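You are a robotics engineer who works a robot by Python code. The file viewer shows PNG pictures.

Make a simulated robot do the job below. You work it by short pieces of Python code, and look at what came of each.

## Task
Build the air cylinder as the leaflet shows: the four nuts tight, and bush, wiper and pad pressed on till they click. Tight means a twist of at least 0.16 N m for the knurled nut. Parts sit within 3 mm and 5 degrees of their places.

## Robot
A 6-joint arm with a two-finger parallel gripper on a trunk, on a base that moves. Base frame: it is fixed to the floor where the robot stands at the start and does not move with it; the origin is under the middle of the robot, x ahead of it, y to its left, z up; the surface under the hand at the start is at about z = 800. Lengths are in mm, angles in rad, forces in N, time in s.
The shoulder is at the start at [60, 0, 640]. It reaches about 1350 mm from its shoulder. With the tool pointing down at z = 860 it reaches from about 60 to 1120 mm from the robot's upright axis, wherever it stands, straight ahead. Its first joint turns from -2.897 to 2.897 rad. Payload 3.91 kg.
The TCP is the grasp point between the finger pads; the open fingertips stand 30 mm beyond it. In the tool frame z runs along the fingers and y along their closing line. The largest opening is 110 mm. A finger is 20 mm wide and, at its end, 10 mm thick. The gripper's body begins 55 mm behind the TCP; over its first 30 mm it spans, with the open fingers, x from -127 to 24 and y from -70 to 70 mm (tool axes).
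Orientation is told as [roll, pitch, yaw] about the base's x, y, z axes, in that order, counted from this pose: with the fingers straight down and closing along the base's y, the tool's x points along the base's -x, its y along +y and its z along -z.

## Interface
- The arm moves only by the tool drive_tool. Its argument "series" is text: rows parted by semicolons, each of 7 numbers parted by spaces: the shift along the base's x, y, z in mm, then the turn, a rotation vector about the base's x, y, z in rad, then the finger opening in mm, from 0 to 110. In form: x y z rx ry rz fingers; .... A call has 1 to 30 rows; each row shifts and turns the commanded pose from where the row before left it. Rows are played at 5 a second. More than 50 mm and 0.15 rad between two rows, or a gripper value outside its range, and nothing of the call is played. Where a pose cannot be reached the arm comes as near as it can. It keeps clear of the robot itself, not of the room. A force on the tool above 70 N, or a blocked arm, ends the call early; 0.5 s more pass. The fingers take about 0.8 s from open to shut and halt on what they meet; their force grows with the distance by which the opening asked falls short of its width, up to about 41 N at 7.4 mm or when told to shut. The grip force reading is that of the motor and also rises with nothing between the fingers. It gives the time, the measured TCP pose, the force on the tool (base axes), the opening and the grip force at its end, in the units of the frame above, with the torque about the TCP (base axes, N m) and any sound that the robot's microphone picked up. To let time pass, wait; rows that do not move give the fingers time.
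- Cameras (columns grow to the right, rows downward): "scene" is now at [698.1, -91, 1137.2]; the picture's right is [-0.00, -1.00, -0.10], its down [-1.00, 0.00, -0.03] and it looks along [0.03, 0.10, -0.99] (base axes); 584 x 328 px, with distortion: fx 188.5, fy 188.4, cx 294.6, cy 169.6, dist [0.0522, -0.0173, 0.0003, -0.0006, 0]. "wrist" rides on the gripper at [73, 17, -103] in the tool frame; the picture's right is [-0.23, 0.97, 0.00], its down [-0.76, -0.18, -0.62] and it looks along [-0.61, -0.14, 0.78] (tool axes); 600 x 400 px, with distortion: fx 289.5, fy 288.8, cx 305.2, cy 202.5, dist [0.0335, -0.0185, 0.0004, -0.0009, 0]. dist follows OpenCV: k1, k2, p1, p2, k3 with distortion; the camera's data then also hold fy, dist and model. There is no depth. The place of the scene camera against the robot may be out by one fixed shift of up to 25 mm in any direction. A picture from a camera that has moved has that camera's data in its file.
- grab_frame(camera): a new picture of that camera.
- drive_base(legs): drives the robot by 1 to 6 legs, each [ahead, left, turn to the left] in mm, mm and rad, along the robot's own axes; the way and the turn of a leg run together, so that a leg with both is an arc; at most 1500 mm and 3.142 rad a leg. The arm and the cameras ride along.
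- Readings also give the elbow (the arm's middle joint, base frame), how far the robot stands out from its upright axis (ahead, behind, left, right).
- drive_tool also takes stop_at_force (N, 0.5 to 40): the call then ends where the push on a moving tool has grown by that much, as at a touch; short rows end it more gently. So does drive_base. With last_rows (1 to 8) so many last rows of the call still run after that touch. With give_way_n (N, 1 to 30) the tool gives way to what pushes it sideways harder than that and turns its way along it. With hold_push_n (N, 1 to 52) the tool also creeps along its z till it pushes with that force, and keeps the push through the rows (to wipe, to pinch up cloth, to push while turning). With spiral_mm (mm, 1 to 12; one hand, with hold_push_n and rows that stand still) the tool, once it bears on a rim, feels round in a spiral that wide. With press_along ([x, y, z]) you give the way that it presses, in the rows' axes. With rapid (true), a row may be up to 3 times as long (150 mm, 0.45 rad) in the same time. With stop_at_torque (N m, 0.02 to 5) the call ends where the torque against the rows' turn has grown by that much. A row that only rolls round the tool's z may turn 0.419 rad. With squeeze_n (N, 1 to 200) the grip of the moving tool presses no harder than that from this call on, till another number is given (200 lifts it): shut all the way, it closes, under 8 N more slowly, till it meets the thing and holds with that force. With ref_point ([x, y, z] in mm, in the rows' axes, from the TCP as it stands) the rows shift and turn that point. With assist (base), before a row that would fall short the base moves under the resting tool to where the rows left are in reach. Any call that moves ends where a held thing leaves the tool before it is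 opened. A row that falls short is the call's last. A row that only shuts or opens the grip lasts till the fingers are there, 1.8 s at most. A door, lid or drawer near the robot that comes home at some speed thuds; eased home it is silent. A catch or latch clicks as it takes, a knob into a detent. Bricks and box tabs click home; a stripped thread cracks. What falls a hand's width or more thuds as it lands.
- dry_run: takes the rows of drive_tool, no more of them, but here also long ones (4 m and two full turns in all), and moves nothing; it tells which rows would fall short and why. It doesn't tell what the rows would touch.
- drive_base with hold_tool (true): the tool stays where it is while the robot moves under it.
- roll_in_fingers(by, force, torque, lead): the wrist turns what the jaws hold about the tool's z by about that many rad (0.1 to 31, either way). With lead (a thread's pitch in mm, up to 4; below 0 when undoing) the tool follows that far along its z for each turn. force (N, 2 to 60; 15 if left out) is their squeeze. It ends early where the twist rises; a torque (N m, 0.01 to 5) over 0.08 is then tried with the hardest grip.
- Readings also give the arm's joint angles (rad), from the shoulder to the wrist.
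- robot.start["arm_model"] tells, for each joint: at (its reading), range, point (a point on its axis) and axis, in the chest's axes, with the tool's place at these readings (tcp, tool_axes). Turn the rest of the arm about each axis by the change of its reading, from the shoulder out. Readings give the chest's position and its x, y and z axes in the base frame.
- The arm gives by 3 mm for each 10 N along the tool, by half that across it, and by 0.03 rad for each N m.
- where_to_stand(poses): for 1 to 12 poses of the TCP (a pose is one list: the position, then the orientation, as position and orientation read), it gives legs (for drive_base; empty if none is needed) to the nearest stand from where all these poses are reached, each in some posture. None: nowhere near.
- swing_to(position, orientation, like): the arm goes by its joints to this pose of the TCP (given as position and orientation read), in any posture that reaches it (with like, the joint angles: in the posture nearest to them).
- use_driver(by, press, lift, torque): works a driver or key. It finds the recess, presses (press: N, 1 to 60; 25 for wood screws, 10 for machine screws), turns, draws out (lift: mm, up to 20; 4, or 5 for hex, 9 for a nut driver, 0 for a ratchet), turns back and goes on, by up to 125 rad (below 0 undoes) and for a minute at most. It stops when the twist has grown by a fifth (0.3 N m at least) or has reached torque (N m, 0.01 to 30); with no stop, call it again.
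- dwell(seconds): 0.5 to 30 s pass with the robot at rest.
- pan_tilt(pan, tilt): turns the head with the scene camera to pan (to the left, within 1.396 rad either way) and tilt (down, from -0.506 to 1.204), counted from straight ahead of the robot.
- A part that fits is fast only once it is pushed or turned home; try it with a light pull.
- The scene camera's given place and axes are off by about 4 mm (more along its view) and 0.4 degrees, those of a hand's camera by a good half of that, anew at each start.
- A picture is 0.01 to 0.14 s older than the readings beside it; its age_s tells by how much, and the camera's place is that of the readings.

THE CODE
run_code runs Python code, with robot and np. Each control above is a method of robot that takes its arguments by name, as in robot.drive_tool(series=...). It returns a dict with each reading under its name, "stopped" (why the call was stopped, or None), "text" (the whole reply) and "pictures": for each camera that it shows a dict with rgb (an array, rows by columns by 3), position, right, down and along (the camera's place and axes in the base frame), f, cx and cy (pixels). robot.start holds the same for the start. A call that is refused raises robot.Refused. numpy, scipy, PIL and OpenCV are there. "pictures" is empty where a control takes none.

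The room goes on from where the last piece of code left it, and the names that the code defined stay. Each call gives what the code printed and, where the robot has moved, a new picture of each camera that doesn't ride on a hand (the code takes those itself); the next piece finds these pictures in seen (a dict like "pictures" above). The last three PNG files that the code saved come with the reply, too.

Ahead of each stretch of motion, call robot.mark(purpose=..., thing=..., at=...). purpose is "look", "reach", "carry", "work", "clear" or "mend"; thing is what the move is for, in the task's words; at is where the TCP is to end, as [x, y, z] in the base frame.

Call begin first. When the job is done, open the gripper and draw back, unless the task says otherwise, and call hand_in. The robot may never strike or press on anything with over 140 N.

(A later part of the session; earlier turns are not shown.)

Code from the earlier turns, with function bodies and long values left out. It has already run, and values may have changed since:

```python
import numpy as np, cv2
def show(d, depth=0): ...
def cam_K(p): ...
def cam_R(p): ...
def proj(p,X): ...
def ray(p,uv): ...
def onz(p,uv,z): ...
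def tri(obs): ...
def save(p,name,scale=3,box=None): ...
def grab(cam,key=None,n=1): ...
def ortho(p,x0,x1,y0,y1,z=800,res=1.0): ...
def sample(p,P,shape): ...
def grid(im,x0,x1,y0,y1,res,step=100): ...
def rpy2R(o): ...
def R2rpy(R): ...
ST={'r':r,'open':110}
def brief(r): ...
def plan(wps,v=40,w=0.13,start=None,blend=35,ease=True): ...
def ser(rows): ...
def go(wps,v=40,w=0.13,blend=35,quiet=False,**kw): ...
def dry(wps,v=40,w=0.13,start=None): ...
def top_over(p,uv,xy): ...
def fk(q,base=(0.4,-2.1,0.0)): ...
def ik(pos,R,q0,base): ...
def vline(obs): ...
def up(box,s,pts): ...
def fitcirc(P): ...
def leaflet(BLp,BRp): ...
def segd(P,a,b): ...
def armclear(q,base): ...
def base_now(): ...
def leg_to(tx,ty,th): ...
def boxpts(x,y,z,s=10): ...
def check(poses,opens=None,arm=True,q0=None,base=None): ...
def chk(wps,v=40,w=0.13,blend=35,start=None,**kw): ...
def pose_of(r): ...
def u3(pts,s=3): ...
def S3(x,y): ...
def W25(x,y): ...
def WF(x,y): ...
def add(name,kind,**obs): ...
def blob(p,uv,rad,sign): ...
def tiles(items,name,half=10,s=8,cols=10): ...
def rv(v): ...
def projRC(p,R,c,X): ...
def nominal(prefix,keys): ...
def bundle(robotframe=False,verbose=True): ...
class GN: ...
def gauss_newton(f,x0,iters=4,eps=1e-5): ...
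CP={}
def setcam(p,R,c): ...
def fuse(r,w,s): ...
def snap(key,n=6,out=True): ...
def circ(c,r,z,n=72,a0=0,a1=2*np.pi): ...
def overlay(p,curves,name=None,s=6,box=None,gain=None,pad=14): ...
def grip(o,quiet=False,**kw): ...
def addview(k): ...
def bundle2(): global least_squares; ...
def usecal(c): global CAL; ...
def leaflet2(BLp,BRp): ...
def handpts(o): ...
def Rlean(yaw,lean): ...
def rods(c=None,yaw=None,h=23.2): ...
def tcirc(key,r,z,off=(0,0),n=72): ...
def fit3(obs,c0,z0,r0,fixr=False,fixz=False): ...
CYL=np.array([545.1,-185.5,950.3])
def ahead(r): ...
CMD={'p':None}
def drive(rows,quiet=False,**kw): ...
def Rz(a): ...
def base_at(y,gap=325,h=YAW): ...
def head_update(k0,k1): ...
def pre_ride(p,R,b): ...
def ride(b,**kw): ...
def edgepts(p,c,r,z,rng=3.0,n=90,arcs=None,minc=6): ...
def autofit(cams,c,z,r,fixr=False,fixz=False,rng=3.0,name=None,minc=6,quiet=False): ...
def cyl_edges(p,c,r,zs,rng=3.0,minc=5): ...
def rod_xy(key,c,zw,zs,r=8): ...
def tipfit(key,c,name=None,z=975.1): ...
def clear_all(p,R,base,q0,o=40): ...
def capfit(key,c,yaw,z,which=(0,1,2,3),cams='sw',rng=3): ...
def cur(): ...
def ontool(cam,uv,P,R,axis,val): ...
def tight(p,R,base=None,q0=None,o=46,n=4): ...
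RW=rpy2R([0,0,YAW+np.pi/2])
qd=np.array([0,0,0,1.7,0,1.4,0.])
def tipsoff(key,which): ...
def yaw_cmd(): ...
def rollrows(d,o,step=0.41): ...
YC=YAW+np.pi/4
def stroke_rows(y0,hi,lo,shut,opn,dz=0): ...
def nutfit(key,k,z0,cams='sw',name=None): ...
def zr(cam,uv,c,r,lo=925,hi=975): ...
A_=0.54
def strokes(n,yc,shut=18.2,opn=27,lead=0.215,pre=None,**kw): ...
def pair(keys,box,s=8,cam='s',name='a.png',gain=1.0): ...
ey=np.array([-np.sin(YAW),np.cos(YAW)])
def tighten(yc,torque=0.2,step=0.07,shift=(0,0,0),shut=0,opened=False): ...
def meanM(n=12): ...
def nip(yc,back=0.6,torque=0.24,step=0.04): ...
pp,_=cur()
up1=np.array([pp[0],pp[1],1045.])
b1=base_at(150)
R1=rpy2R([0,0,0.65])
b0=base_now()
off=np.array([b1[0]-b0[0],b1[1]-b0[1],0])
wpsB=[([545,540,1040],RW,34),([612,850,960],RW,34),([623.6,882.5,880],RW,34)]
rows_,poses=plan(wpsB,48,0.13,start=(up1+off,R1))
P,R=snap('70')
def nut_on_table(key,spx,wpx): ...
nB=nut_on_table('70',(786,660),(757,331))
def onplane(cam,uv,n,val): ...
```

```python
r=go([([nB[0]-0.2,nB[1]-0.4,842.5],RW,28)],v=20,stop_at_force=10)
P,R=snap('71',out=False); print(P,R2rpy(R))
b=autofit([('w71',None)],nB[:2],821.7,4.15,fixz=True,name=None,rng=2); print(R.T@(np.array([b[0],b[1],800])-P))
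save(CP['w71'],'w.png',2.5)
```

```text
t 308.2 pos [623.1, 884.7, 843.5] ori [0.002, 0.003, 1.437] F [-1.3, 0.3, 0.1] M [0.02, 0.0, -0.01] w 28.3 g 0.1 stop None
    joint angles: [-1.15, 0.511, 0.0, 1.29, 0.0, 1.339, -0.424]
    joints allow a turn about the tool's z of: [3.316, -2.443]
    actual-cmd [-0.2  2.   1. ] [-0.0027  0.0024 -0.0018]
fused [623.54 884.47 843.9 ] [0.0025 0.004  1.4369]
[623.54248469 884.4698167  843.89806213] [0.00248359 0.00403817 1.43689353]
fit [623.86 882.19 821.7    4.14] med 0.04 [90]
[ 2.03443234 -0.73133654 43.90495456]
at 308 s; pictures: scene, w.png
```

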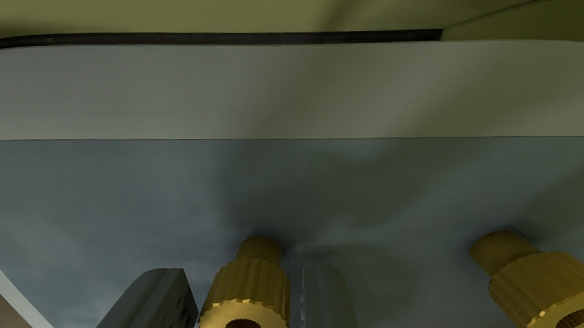

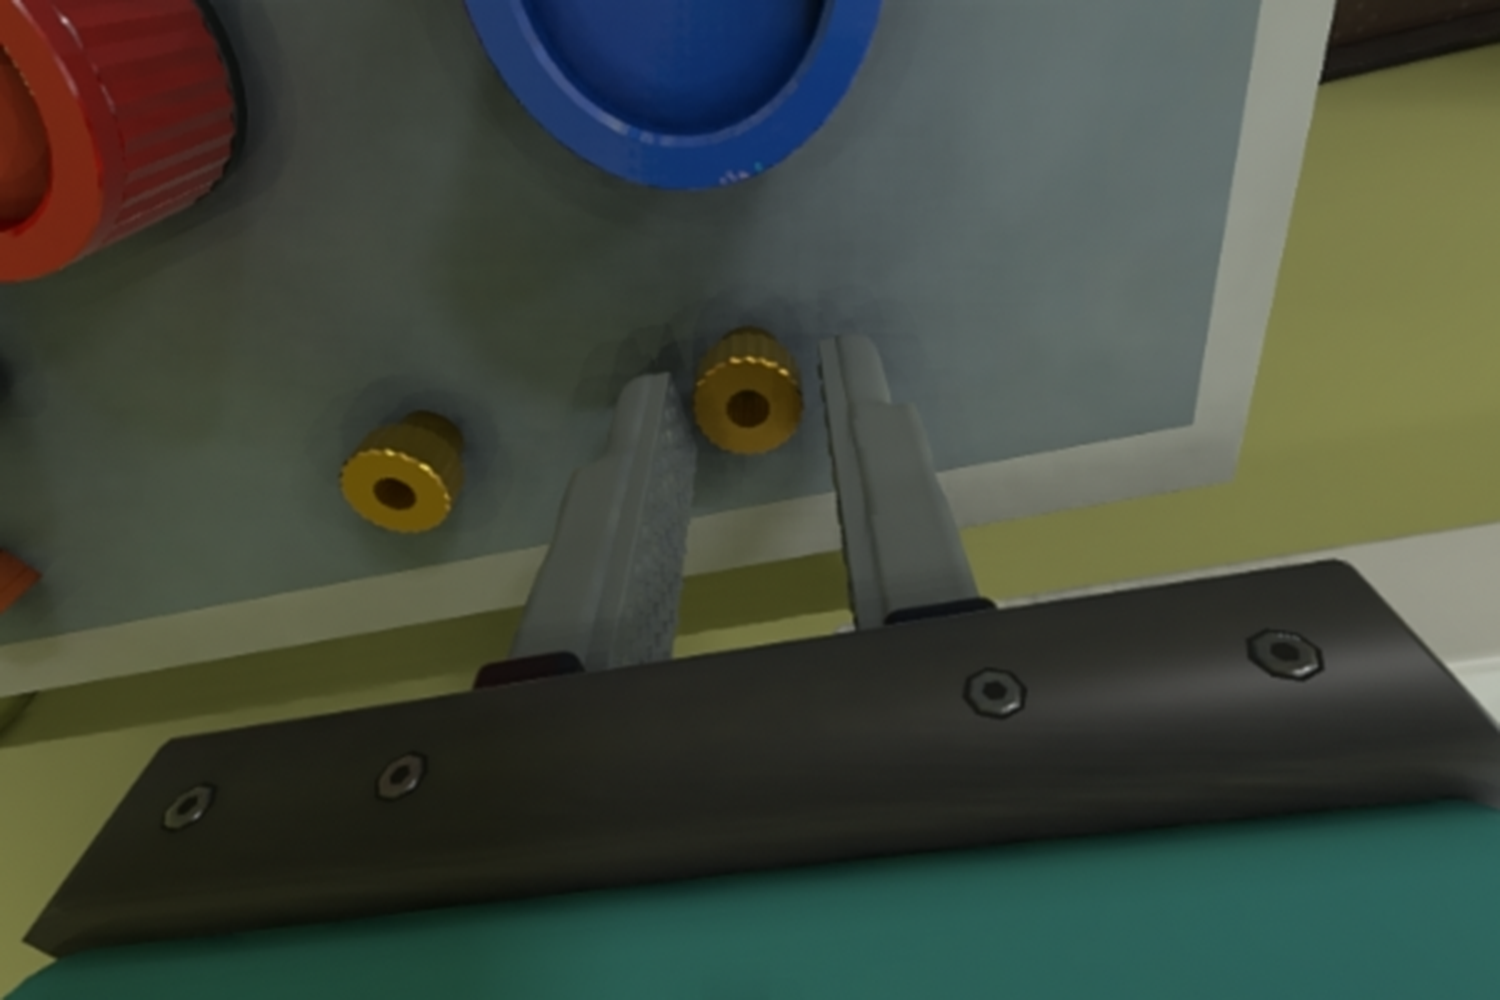

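```python
r=drive([[0.2,-1.2,0,0,0,0,28],[0,0,0,0,0,0,0]],squeeze_n=25)
P,R=snap('72',out=False); print(P,R2rpy(R))
b=autofit([('w72',None)],b[:2],821.7,4.15,fixz=True,name=None,rng=2); HB=R.T@(np.array([b[0],b[1],800.2])-P); print(HB)
RH=rpy2R([0.001,0.001,YC+A_])
tgt=np.array([*rods()[3],957.])-RH@HB
pp,_=cur()
wps=[([pp[0]-2,pp[1]-2,930],RW,0),([535,600,1030],RW,0),([500,-60,1040],RH,0),([tgt[0],tgt[1]+5,1035],RH,0),(tgt,RH,0)]
rows=chk(wps,v=49,blend=25)
```

```text
t 309.1 pos [622.3, 883.5, 844.2] ori [-0.003, 0.003, 1.437] F [0.4, 0.2, 1.9] M [-0.02, -0.05, -0.03] w 21.0 g 23.8 stop None
    joint angles: [-1.152, 0.508, 0.0, 1.295, -0.007, 1.335, -0.421]
    joints allow a turn about the tool's z of: [3.316, -2.443]
    actual-cmd [-1.2  2.   1.7] [-0.0034 -0.0026 -0.0018]
fused [622.51 883.26 843.8 ] [-0.0043  0.0041  1.4368]
[622.50532516 883.263247   843.80375172] [-0.00432104  0.00414899  1.43684467]
fit [622.57 882.37 821.7    4.12] med 0.04 [90]
[6.99469931e-01 7.65990020e-03 4.36074031e+01]
28 rows
close: {'fing-cyl': (18, 27)} ik err 0.0 q end [ 0.63 -0.16  0.    1.86 -0.    1.44 -1.96]
at 309 s; pictures: scene
```

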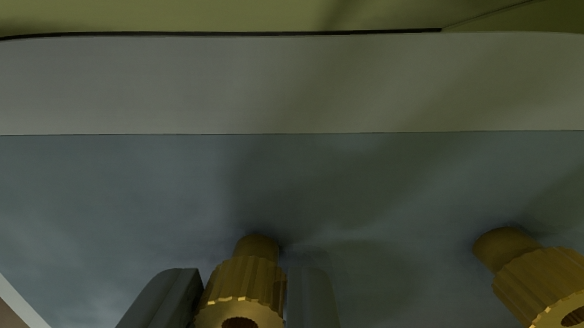

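```python
robot.mark(purpose="carry",thing="knurled nut",at=[float(tgt[0]),float(tgt[1]),983])
r=go(wps,v=49,blend=25)
P,R=snap('73'); print(P+R@HB, rods()[3])
nb=P+R@HB
cs=[circ(rods()[3],2.9,950.3),circ(rods()[3],4,949.2),circ(rods()[3],4,940),circ(nb[:2],7.5,nb[2]),circ(nb[:2],10.75,nb[2]+10.5)]
overlay(CP['s73'],cs,'a.png',None)
```

```text
t 316.0 pos [519.1, -204.1, 1002.9] ori [0.003, 0.0, 1.2] F [-0.1, -0.9, -0.2] M [0.0, 0.01, -0.02] w 21.0 g 23.8 stop None
    joint angles: [0.623, -0.164, 0.0, 1.861, 0.0, 1.447, -1.96]
    joints allow a turn about the tool's z of: [4.887, -1.047]
    actual-cmd [-0.3  0.7  2.3] [0.0017 0.0015 0.0066]
fused [ 519.29 -204.16 1003.12] [ 3.0000e-03 -1.0000e-04  1.1992e+00]
[ 518.90685396 -204.75764352  959.50819845] [ 519.04831056 -205.44466037]
a.png box (198, 198, 300, 323) s 8
at 316 s; pictures: scene, s.png, w.png, a.png
```

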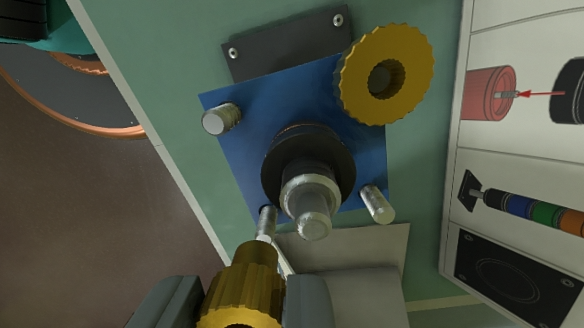

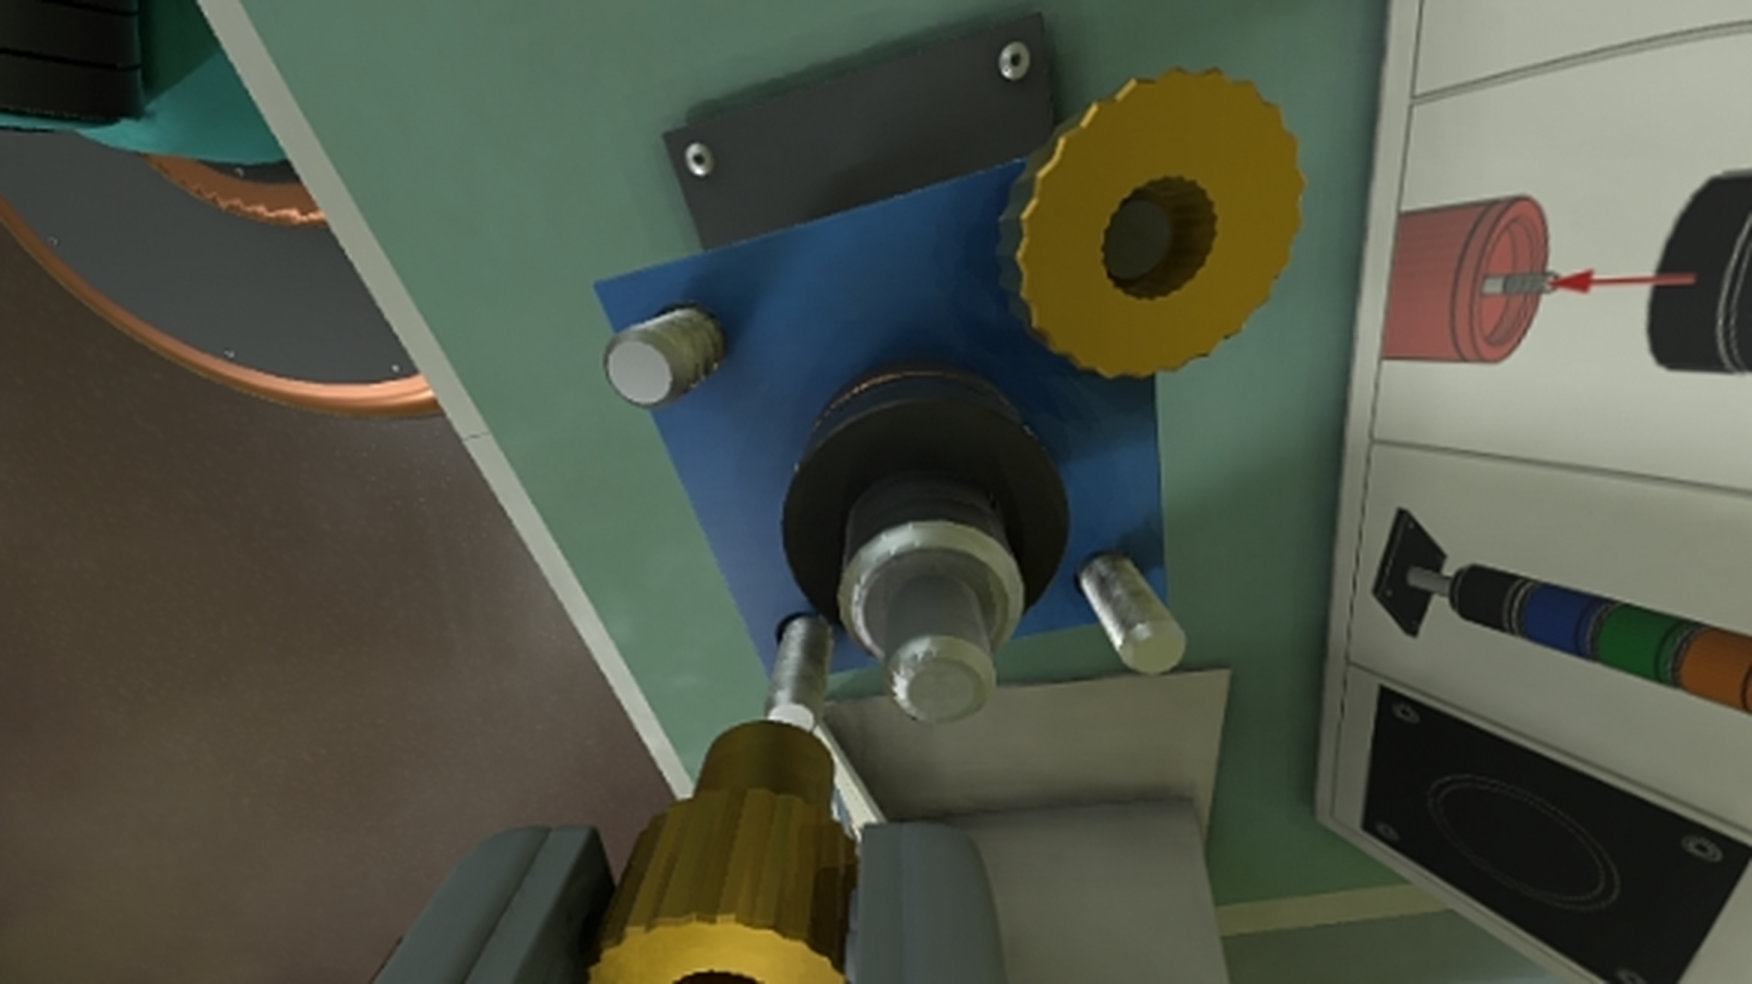

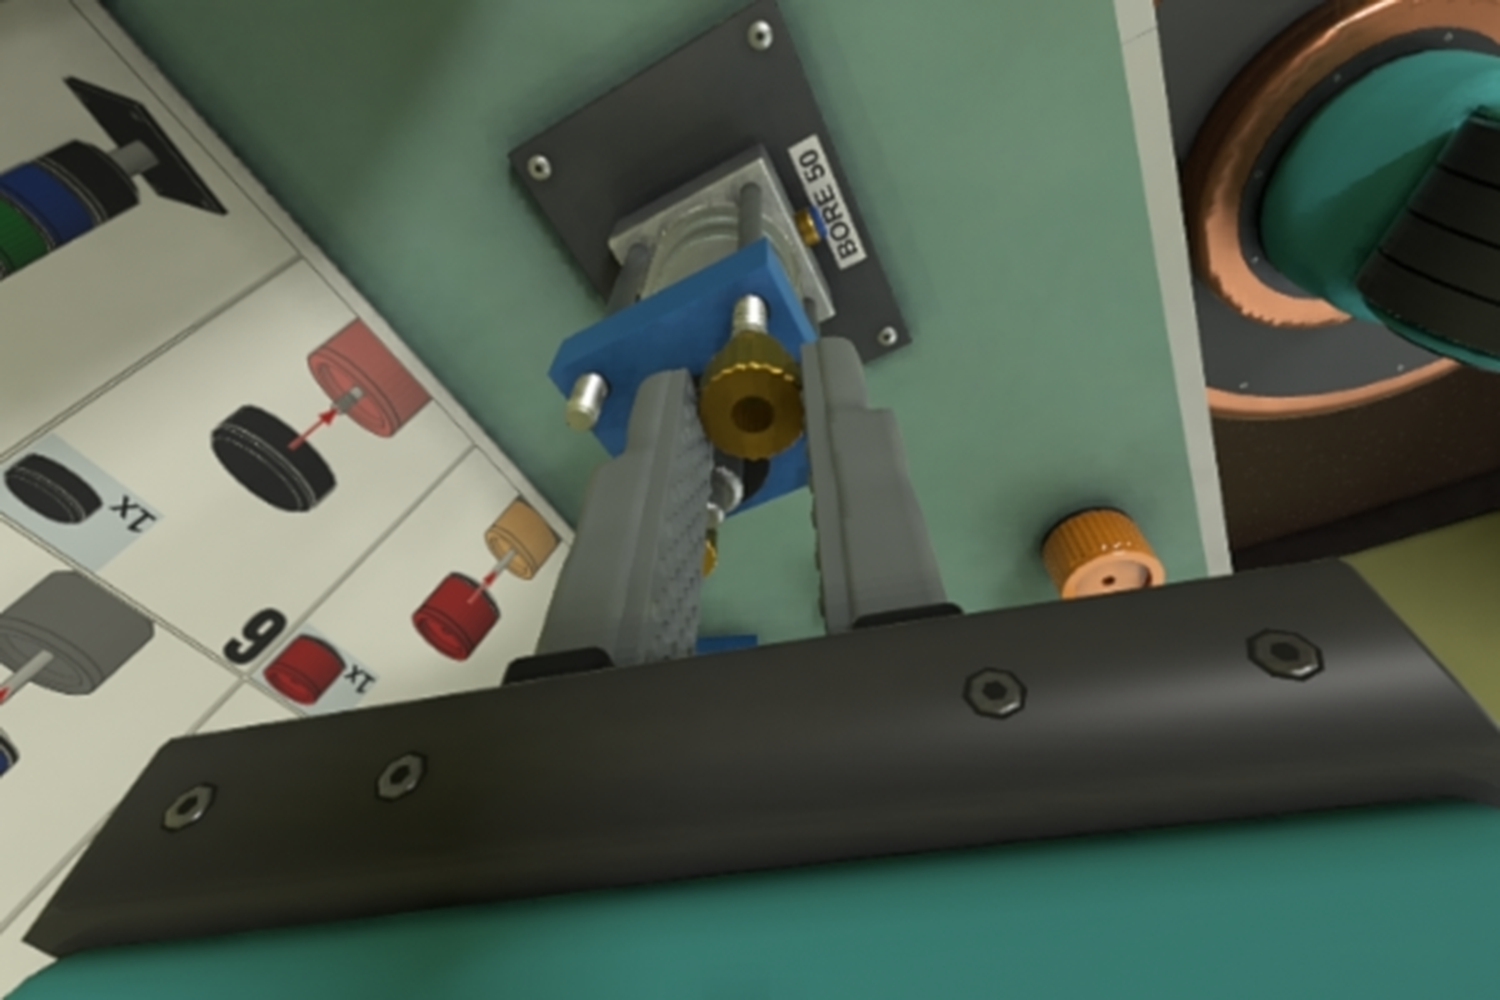

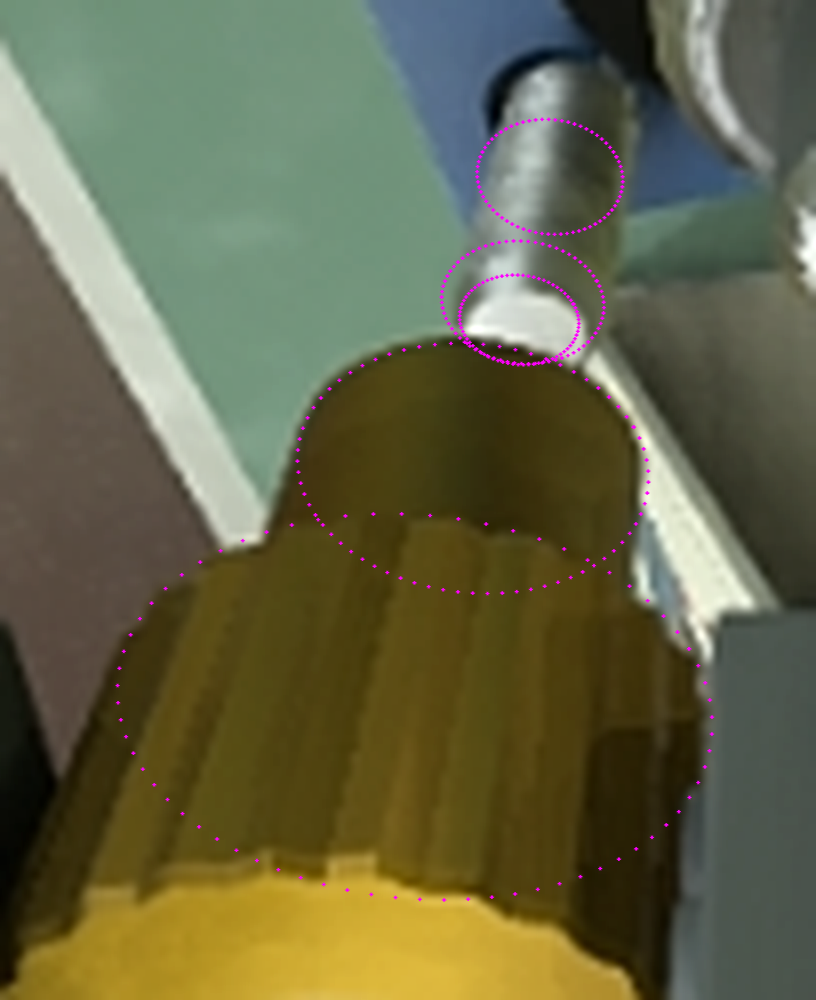

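```python
o_=tipsoff('73',[('s',2),('s',1),('w',1)])
print(nutfit('73',0,955.3,cams='s'))
print(tri([(CP['s73'],S3(1157,645)),(CP['w73'],W25(579,414))]), rods()[1])
f_=autofit([('s73',None)],CYL[:2],975.1,2.9,fixz=True,fixr=True,rng=2)
# nut in the hand, both cameras
nt=P+R@(HB-[0,0,21.5]); f_=autofit([('w73',None)],nt[:2],nt[2],4.15,fixz=True,rng=2); print(nt)
```

```text
s 2 [-0.14 -0.87]
s 1 [ 0.23 -1.15]
w 1 [ 0.45 -0.72]
(array([ 570.81, -166.14,  956.67]), array([-54.13, -34.34,  46.35]))
(array([ 565.56495703, -212.8613304 ,  948.56678138]), [0.34, 0.34]) [ 565.04466037 -211.55168944]
fit [ 544.38 -185.66  975.1     2.9 ] med 0.09 [73]
fit [ 519.04 -204.84  981.01    4.11] med 0.03 [90]
[ 518.96653089 -204.78386647  981.00809964]
at 316 s; pictures: none, as the robot has not moved
```

```python
r=drive([[0.1,-1.2,-2,0,0,0,0],[0,0,-2,0,0,0,0],[0,0,-1.8,0,0,0,0]],stop_at_force=4)
P,R=snap('74',out=False); nb=P+R@HB; print(nb,R2rpy(R))
o_=tipsoff('74',[('s',2),('s',1),('w',1)])
cs=[circ(rods()[3]+o_.mean(0),4,949.2),circ(rods()[3]+o_.mean(0),4,940),circ(nb[:2],7.5,nb[2])]
overlay(CP['s74'],cs,'a.png',None); overlay(CP['w74'],cs,'b.png',None)
print('nut-rod',nb[:2]-rods()[3]-o_.mean(0))
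```

```text
t 317.0 pos [520.1, -205.9, 994.6] ori [0.005, -0.002, 1.2] F [0.3, -0.4, 0.4] M [0.0, 0.01, 0.0] w 21.0 g 23.6 stop None
    joint angles: [0.627, -0.161, 0.0, 1.873, 0.0, 1.431, -1.962]
    joints allow a turn about the tool's z of: [4.887, -1.047]
    actual-cmd [ 0.6  0.1 -0.2] [0.0043 0.0026 0.0066]
fused [ 520.31 -205.79  994.55] [ 0.0048 -0.0014  1.199 ]
[ 519.87715965 -206.30604272  950.93759308] [ 0.00479289 -0.00142846  1.19899889]
s 2 [ 0.2  -0.71]
s 1 [ 0.64 -1.02]
w 1 [ 0.72 -0.44]
a.png box (220, 211, 292, 285) s 14
b.png box (273, 115, 328, 171) s 14
nut-rod [ 0.30924894 -0.13900788]
at 317 s; pictures: scene, a.png, b.png
```

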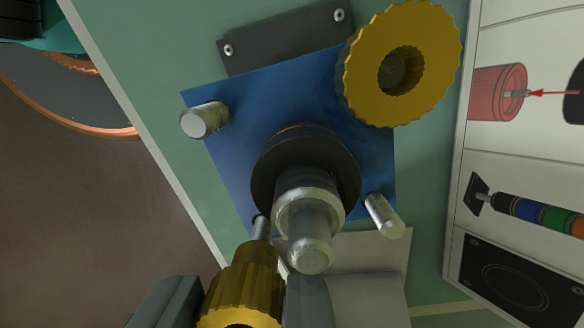

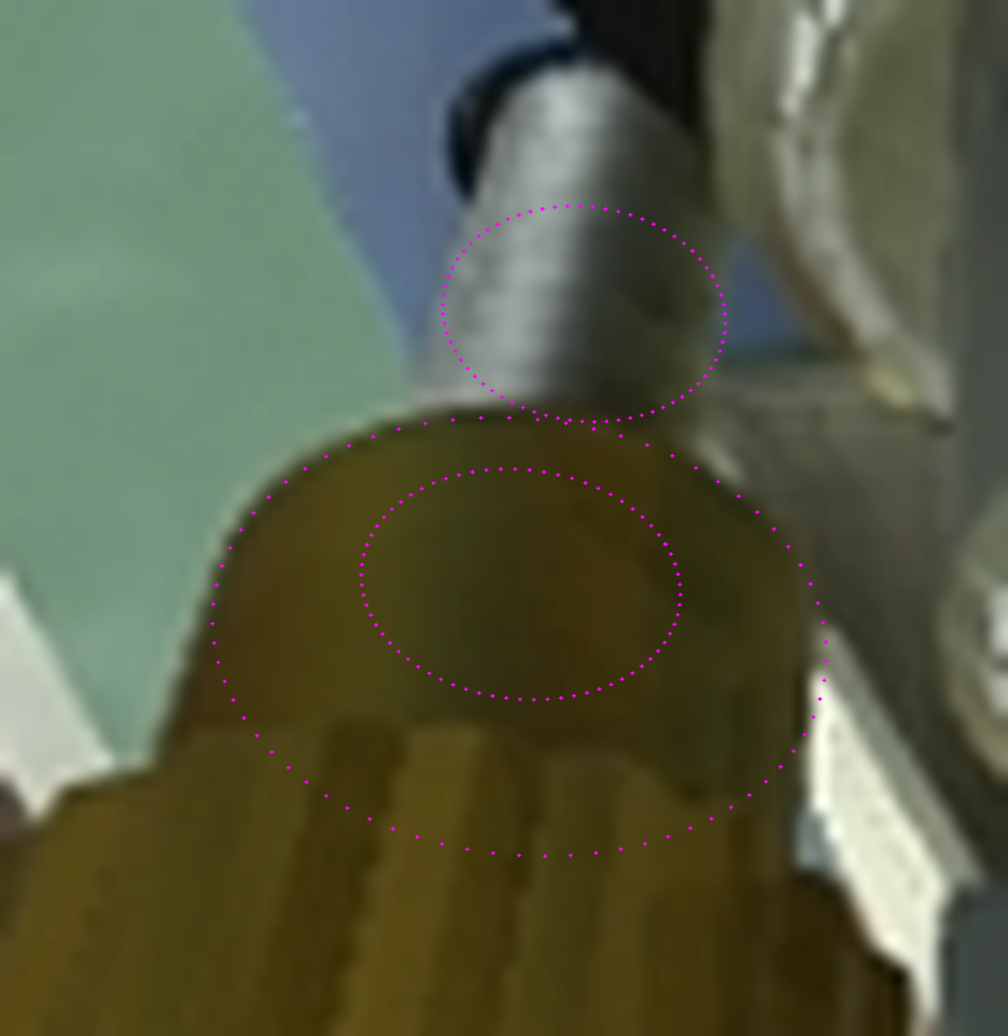

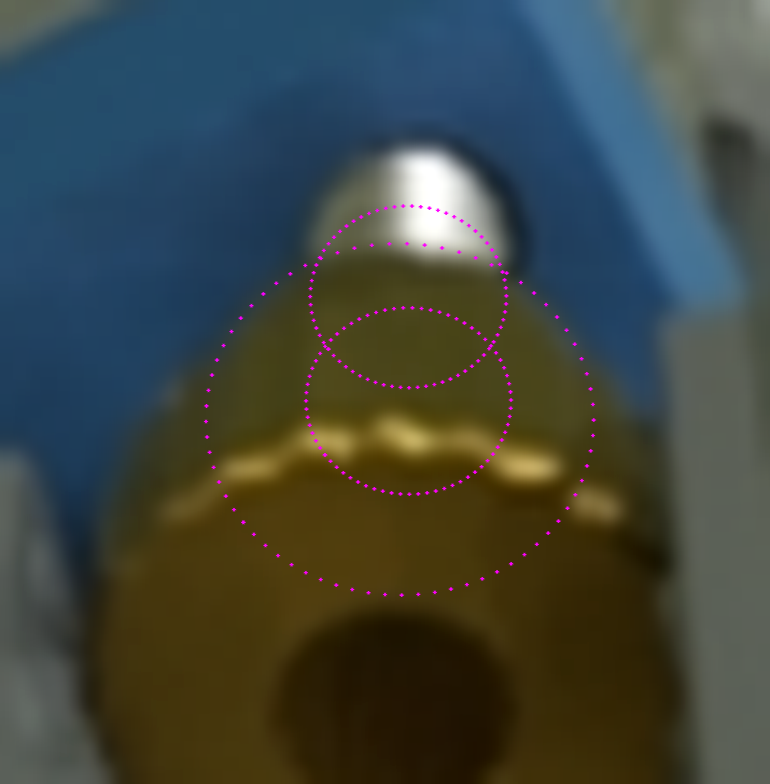

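```python
def set_on(n=13,tw=-0.04,f=6):
    p_,R_=cur()
    r=drive([[0,0,-1.0,0,0,tw,0]]*n,stop_at_force=f)
    if CMD['p'] is None:
        CMD['p']=np.array([p_[0],p_[1],r['position'][2]]); CMD['R']=Rz(r['orientation'][2]-R2rpy(R_)[2])@R_
    return r
r=set_on()
P,R=snap('75',out=False); print(P+R@HB,R2rpy(R))
save(CP['s75'],'s.png',3)
```

```text
t 320.4 pos [519.8, -206.1, 982.5] ori [0.002, 0.003, 0.705] F [-1.6, 0.7, 0.8] M [-0.03, -0.02, -0.04] w 21.0 g 23.7 stop stopped in row 13: the force on the tool changed by as much as was asked; the commanded pose now lies on the row's line, as far along as the tool got
    joint angles: [0.625, -0.161, 0.0, 1.894, -0.002, 1.408, -1.468]
    joints allow a turn about the tool's z of: [4.363, -1.396]
    stopped in row 13: the force on the tool changed by as much as was asked; the commanded pose now lies on the row's line, as far along as the tool got
fused [ 519.73 -206.16  983.1 ] [0.002  0.0035 0.7051]
[ 519.02266245 -206.63850046  939.49927116] [0.00195424 0.00345592 0.70508661]
at 320 s; pictures: scene, s.png
```

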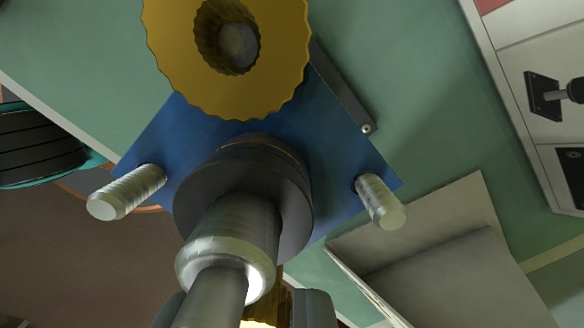

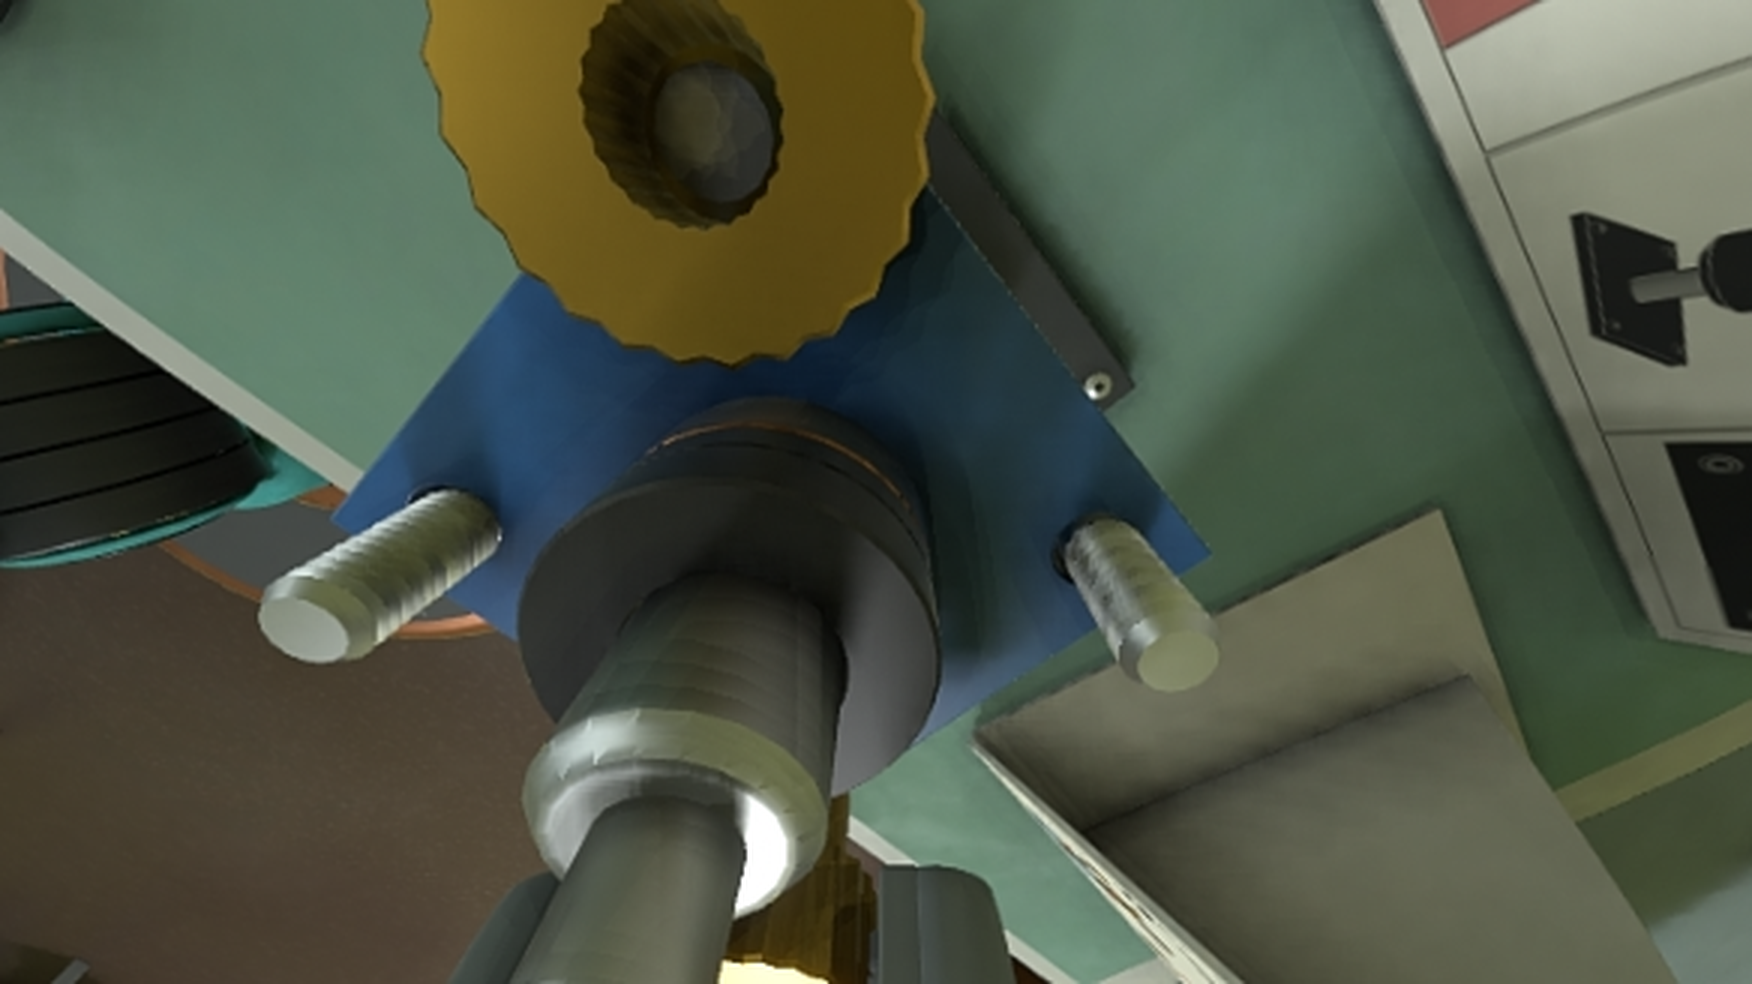

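```python
robot.mark(purpose="work",thing="knurled nut",at=[519.2,-206,977.5])
def first_stroke(yc,shift=(0,0,0)):
    rows=rollrows(yc-A_-yaw_cmd(),0)+[[0,0,0,0,0,0,27]]+rollrows(2*A_,27)
    if np.any(shift): rows.append([*shift,0,0,0,27])
    return drive(rows,stop_at_torque=0.12,quiet=True)
def run(n,yc,lead=0.18,**kw):
    done=0
    while done<n:
        m=min(3,n-done); p_,R_=cur()
        r=strokes(m,yc,lead=lead,stop_at_torque=0.12,quiet=True,squeeze_n=200,**kw); done+=m
        print(done,r['t'],r['position'],r['orientation'],r['force'],r['moment'],r['gripper_width'],r['stopped'],r.get('heard'))
        if r['stopped'] or r.get('heard'): break
    return r
r=first_stroke(YC,(-0.3,-0.3,-0.5)); print(r['stopped'])
if not r['stopped']:
    r=run(6,YC)
P,R=snap('76',out=False); print(P,R2rpy(R)); print(nutfit('76',3,959.7,cams='w'))
save(CP['w76'],'w.png',2.5); save(CP['s76'],'s.png',3)
```

```text
None
3 329.8 [518.1, -205.0, 982.6] [0.001, 0.005, 1.208] [0.0, -0.5, -0.4] [0.0, -0.01, -0.03] 27.2 None None
6 337.0 [518.8, -205.3, 980.4] [0.003, 0.005, 1.209] [-0.1, -0.1, 0.3] [0.01, 0.02, 0.02] 27.2 None None
fused [ 518.96 -206.03  980.37] [0.0022 0.0043 1.2098]
[ 518.96402825 -206.02892576  980.36503132] [0.00217564 0.00433797 1.20976281]
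(array([ 519.71, -206.22,  958.92]), array([-0.18, -0.82, 21.44]))
at 337 s; pictures: scene, w.png, s.png
```

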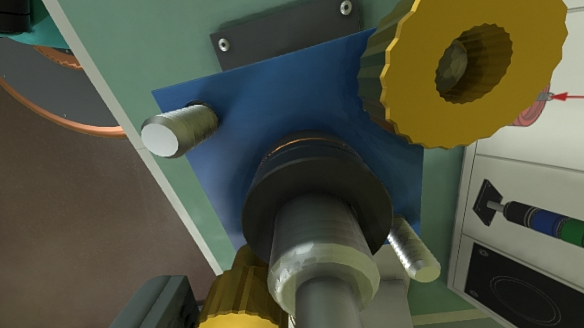

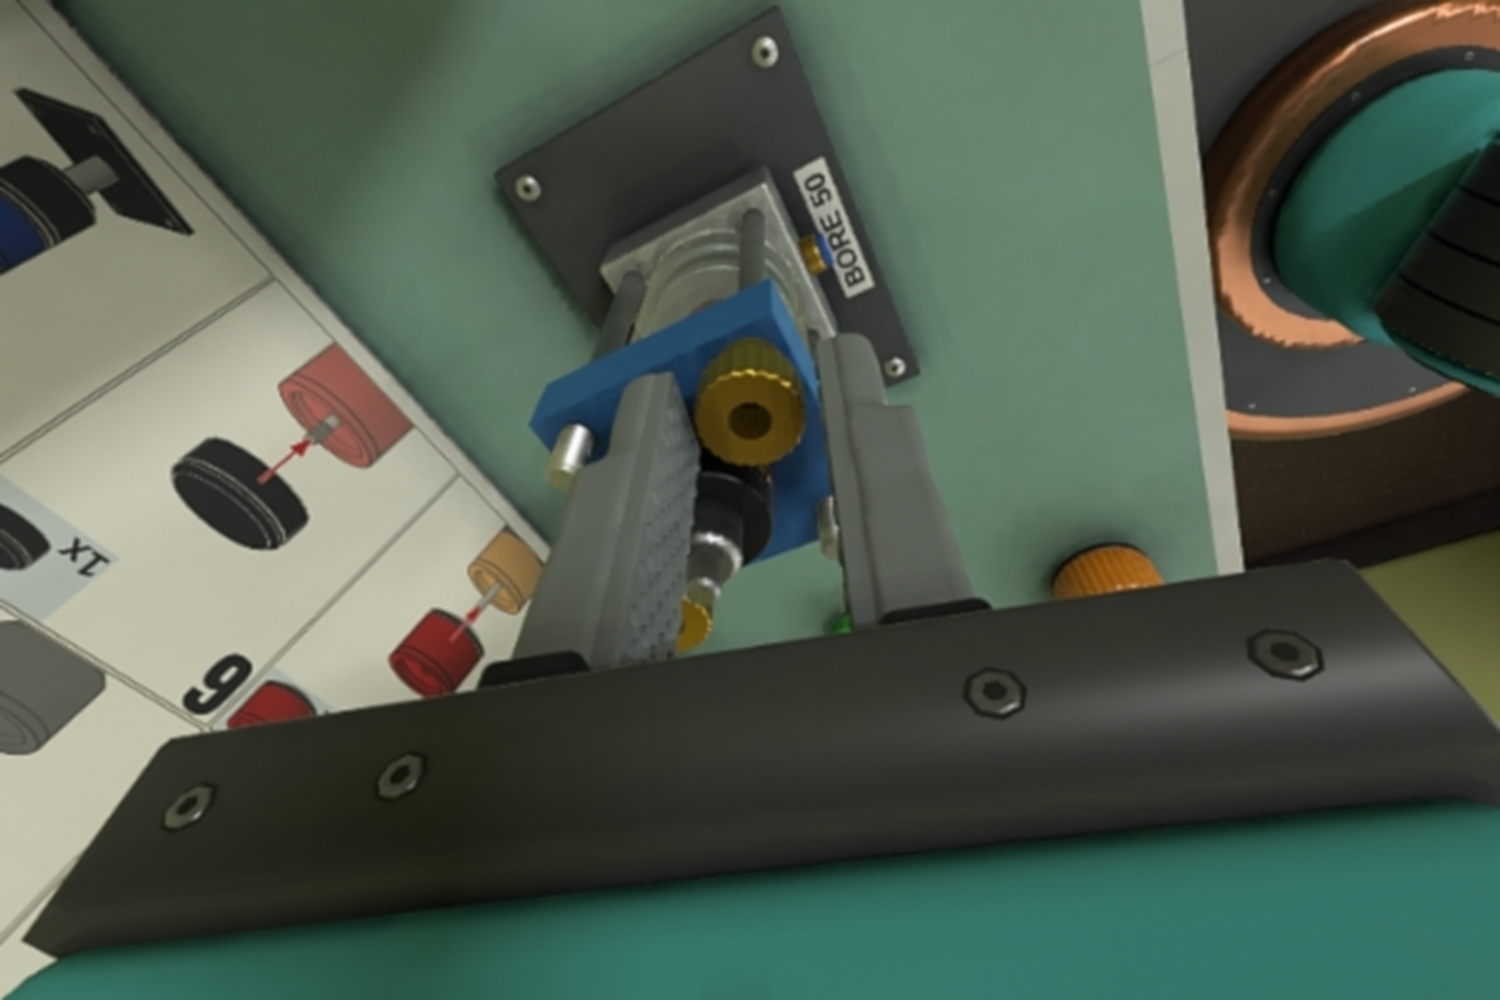

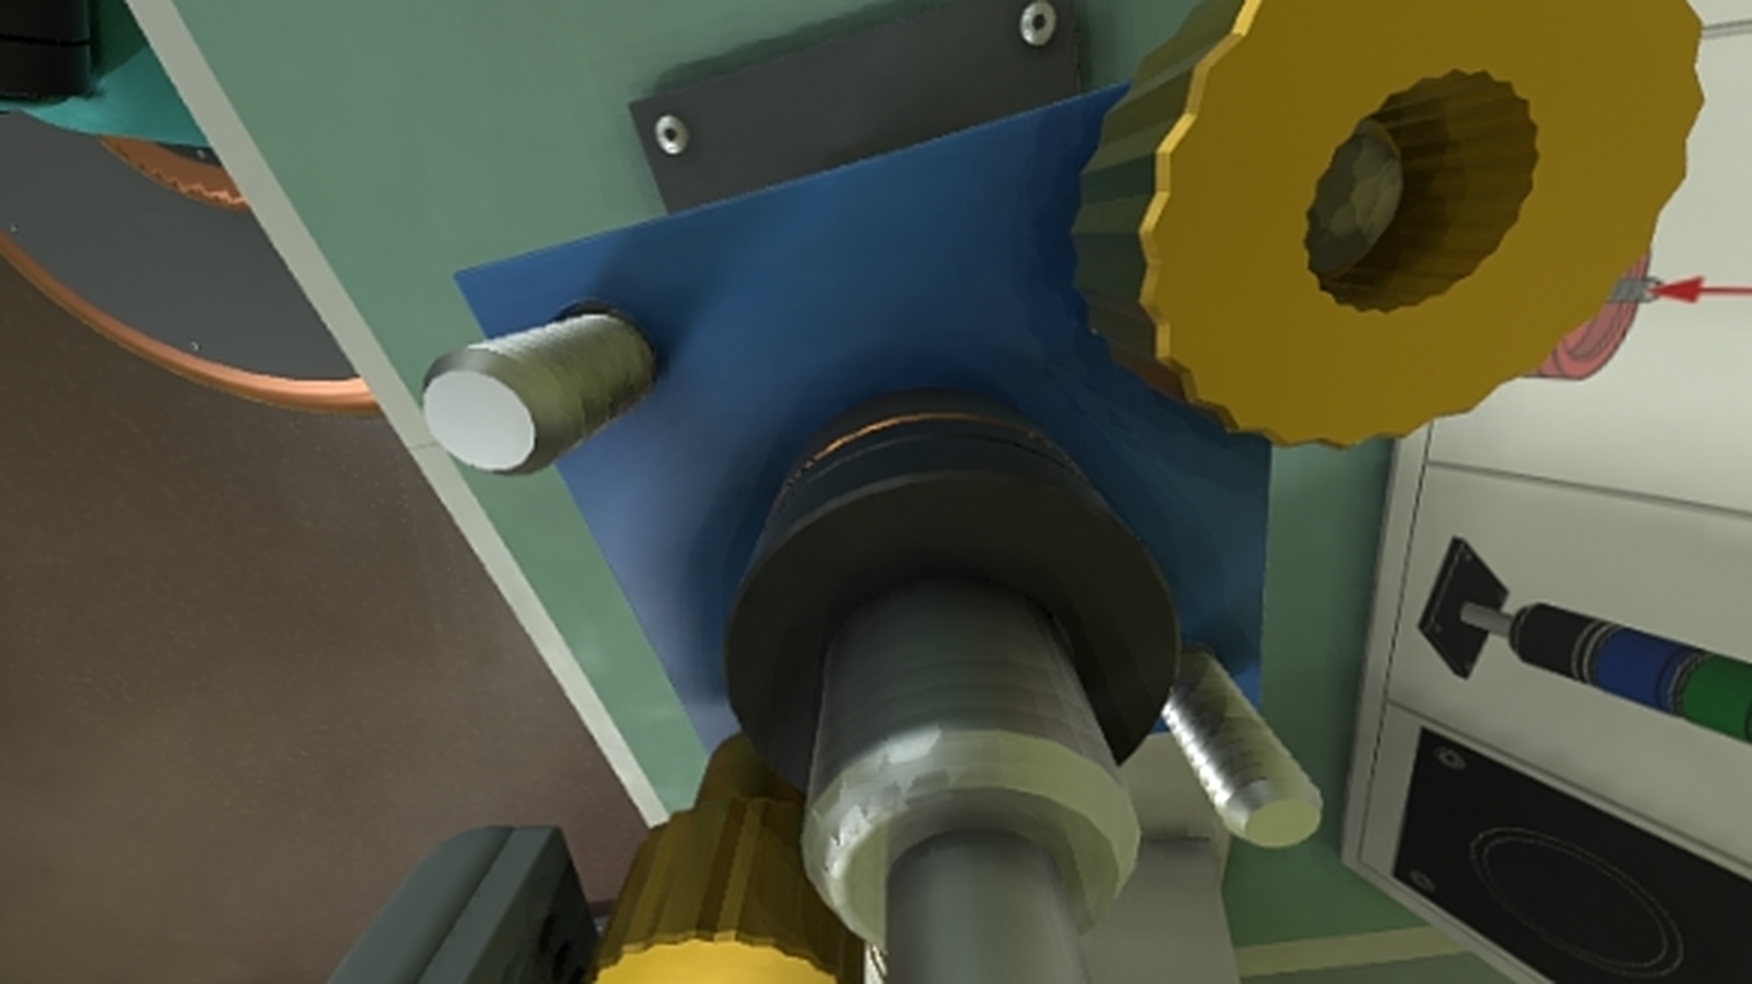

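```python
r=run(21,YC,lead=0.13)
P,R=snap('77',out=False); print(P,R2rpy(R)); print(nutfit('77',3,955.7,cams='w'))
save(CP['w77'],'w.png',6,(210,90,390,220))
```

```text
3 344.4 [519.0, -205.2, 980.5] [0.005, 0.003, 1.209] [-0.5, -0.2, -0.4] [0.03, -0.03, 0.02] 26.9 None None
6 351.7 [519.5, -205.0, 980.0] [0.004, 0.0, 1.204] [0.8, -0.2, -0.3] [-0.01, -0.01, -0.01] 26.9 None None
9 359.2 [517.7, -204.6, 980.9] [0.002, 0.002, 1.204] [-0.1, 0.3, 0.0] [0.04, -0.02, -0.01] 26.9 None None
12 366.3 [517.7, -204.7, 981.0] [0.005, 0.002, 1.205] [0.4, -0.4, 0.6] [-0.02, -0.02, 0.01] 27.2 None None
15 374.1 [518.7, -206.2, 980.9] [0.002, 0.0, 1.204] [0.0, -0.9, 0.0] [-0.01, 0.0, 0.03] 27.1 None None
18 381.5 [519.1, -205.1, 980.6] [0.005, 0.002, 1.204] [0.0, 0.3, -0.3] [0.0, 0.03, 0.0] 27.1 None None
21 388.5 [517.9, -205.4, 981.1] [-0.002, 0.007, 1.21] [-1.0, 0.6, -0.2] [0.02, 0.03, 0.02] 26.8 None None
fused [ 518.49 -205.45  981.  ] [-0.      0.0057  1.2091]
[ 518.49263743 -205.44807219  981.00415465] [-8.10568547e-06  5.74125354e-03  1.20913242e+00]
(array([ 518.83, -206.04,  955.99]), array([ 0.29, -0.52, 25.02]))
at 388 s; pictures: scene, w.png
```

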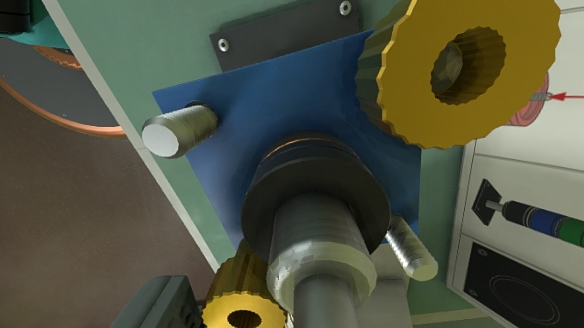

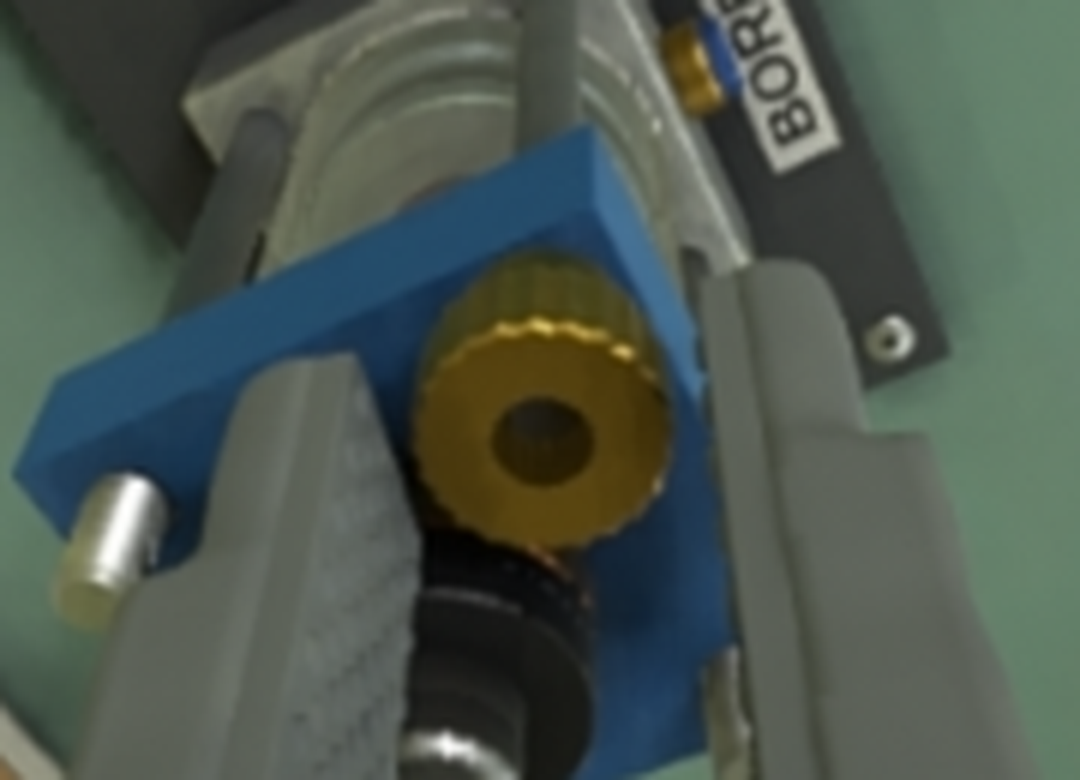

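```python
def finish(yc,dz=0,maxn=5,opened=True):
    for i in range(maxn):
        r=tighten(yc,torque=0.15,step=0.11,shift=(0,0,dz if i==0 else 0),opened=(opened and i==0))
        if r['stopped'] or r['moment'][2]>0.13 or r.get('heard'): break
    return r
def snug(yc,goal=0.22,inc=0.1):
    for i in range(8):
        if yaw_cmd()-inc<yc-A_-0.02:
            drive([[0,0,0,0,0,0,27]]+rollrows(0.6,27)+[[0,0,0,0,0,0,0]],quiet=True)
        r=drive(rollrows(-inc,0,step=0.051)+[[0,0,0,0,0,0,0]],quiet=True)
        print('  snug',r['t'],r['orientation'][2],r['moment'],r['force'],r['stopped'],r.get('heard'))
        if r['moment'][2]>=goal or r['stopped'] or r.get('heard'): break
    return r
drive([[0.3,-0.3,-1.3,0,0,0,27],[0,0,-1.2,0,0,0,27]])
r=finish(YC)
```

```text
t 389.1 pos [518.8, -206.4, 978.5] ori [0.001, 0.003, 1.207] F [0.2, -0.4, -0.4] M [-0.03, 0.01, -0.02] w 26.8 g 0.1 stop None
    joint angles: [0.627, -0.162, 0.0, 1.902, -0.003, 1.398, -1.969]
    joints allow a turn about the tool's z of: [4.887, -1.047]
    actual-cmd [-0.7  0.2  2.8] [-0.0025  0.0006  0.0136]
t 392.6 pos [519.4, -206.4, 978.0] ori [0.001, 0.002, 0.121] F [3.5, -3.6, 1.1] M [0.01, -0.02, 0.13] w 20.4 g 40.9 stop None
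    joint angles: [0.625, -0.161, 0.0, 1.902, -0.002, 1.4, -0.885]
    joints allow a turn about the tool's z of: [3.84, -2.094]
    actual-cmd [-0.1  0.2  2.3] [0.0007 0.0007 0.0076]
t 396.8 pos [519.1, -206.4, 977.8] ori [0.004, 0.003, 0.894] F [-1.2, 1.7, 1.2] M [0.01, -0.01, -0.14] w 20.3 g 40.5 stop stopped in row 4: the torque grew by the amount asked; the commanded pose is now the measured one
    joint angles: [0.625, -0.159, 0.0, 1.902, -0.003, 1.4, -1.655]
    joints allow a turn about the tool's z of: [4.538, -1.222]
    stopped in row 4: the torque grew by the amount asked; the commanded pose is now the measured one
at 397 s; pictures: scene
```

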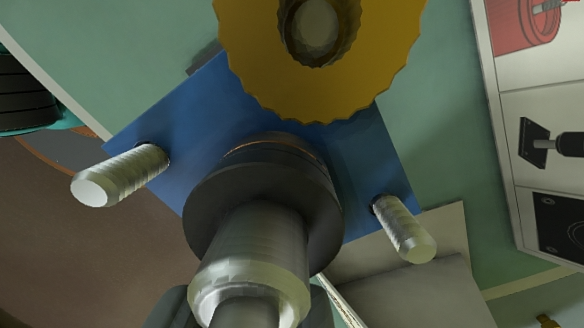

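```python
r=snug(YC,goal=0.225,inc=0.12)
```

```text
snug 397.7 0.791 [0.03, 0.02, 0.27] [-1.3, 0.4, 0.4] None None
at 398 s; pictures: scene
```

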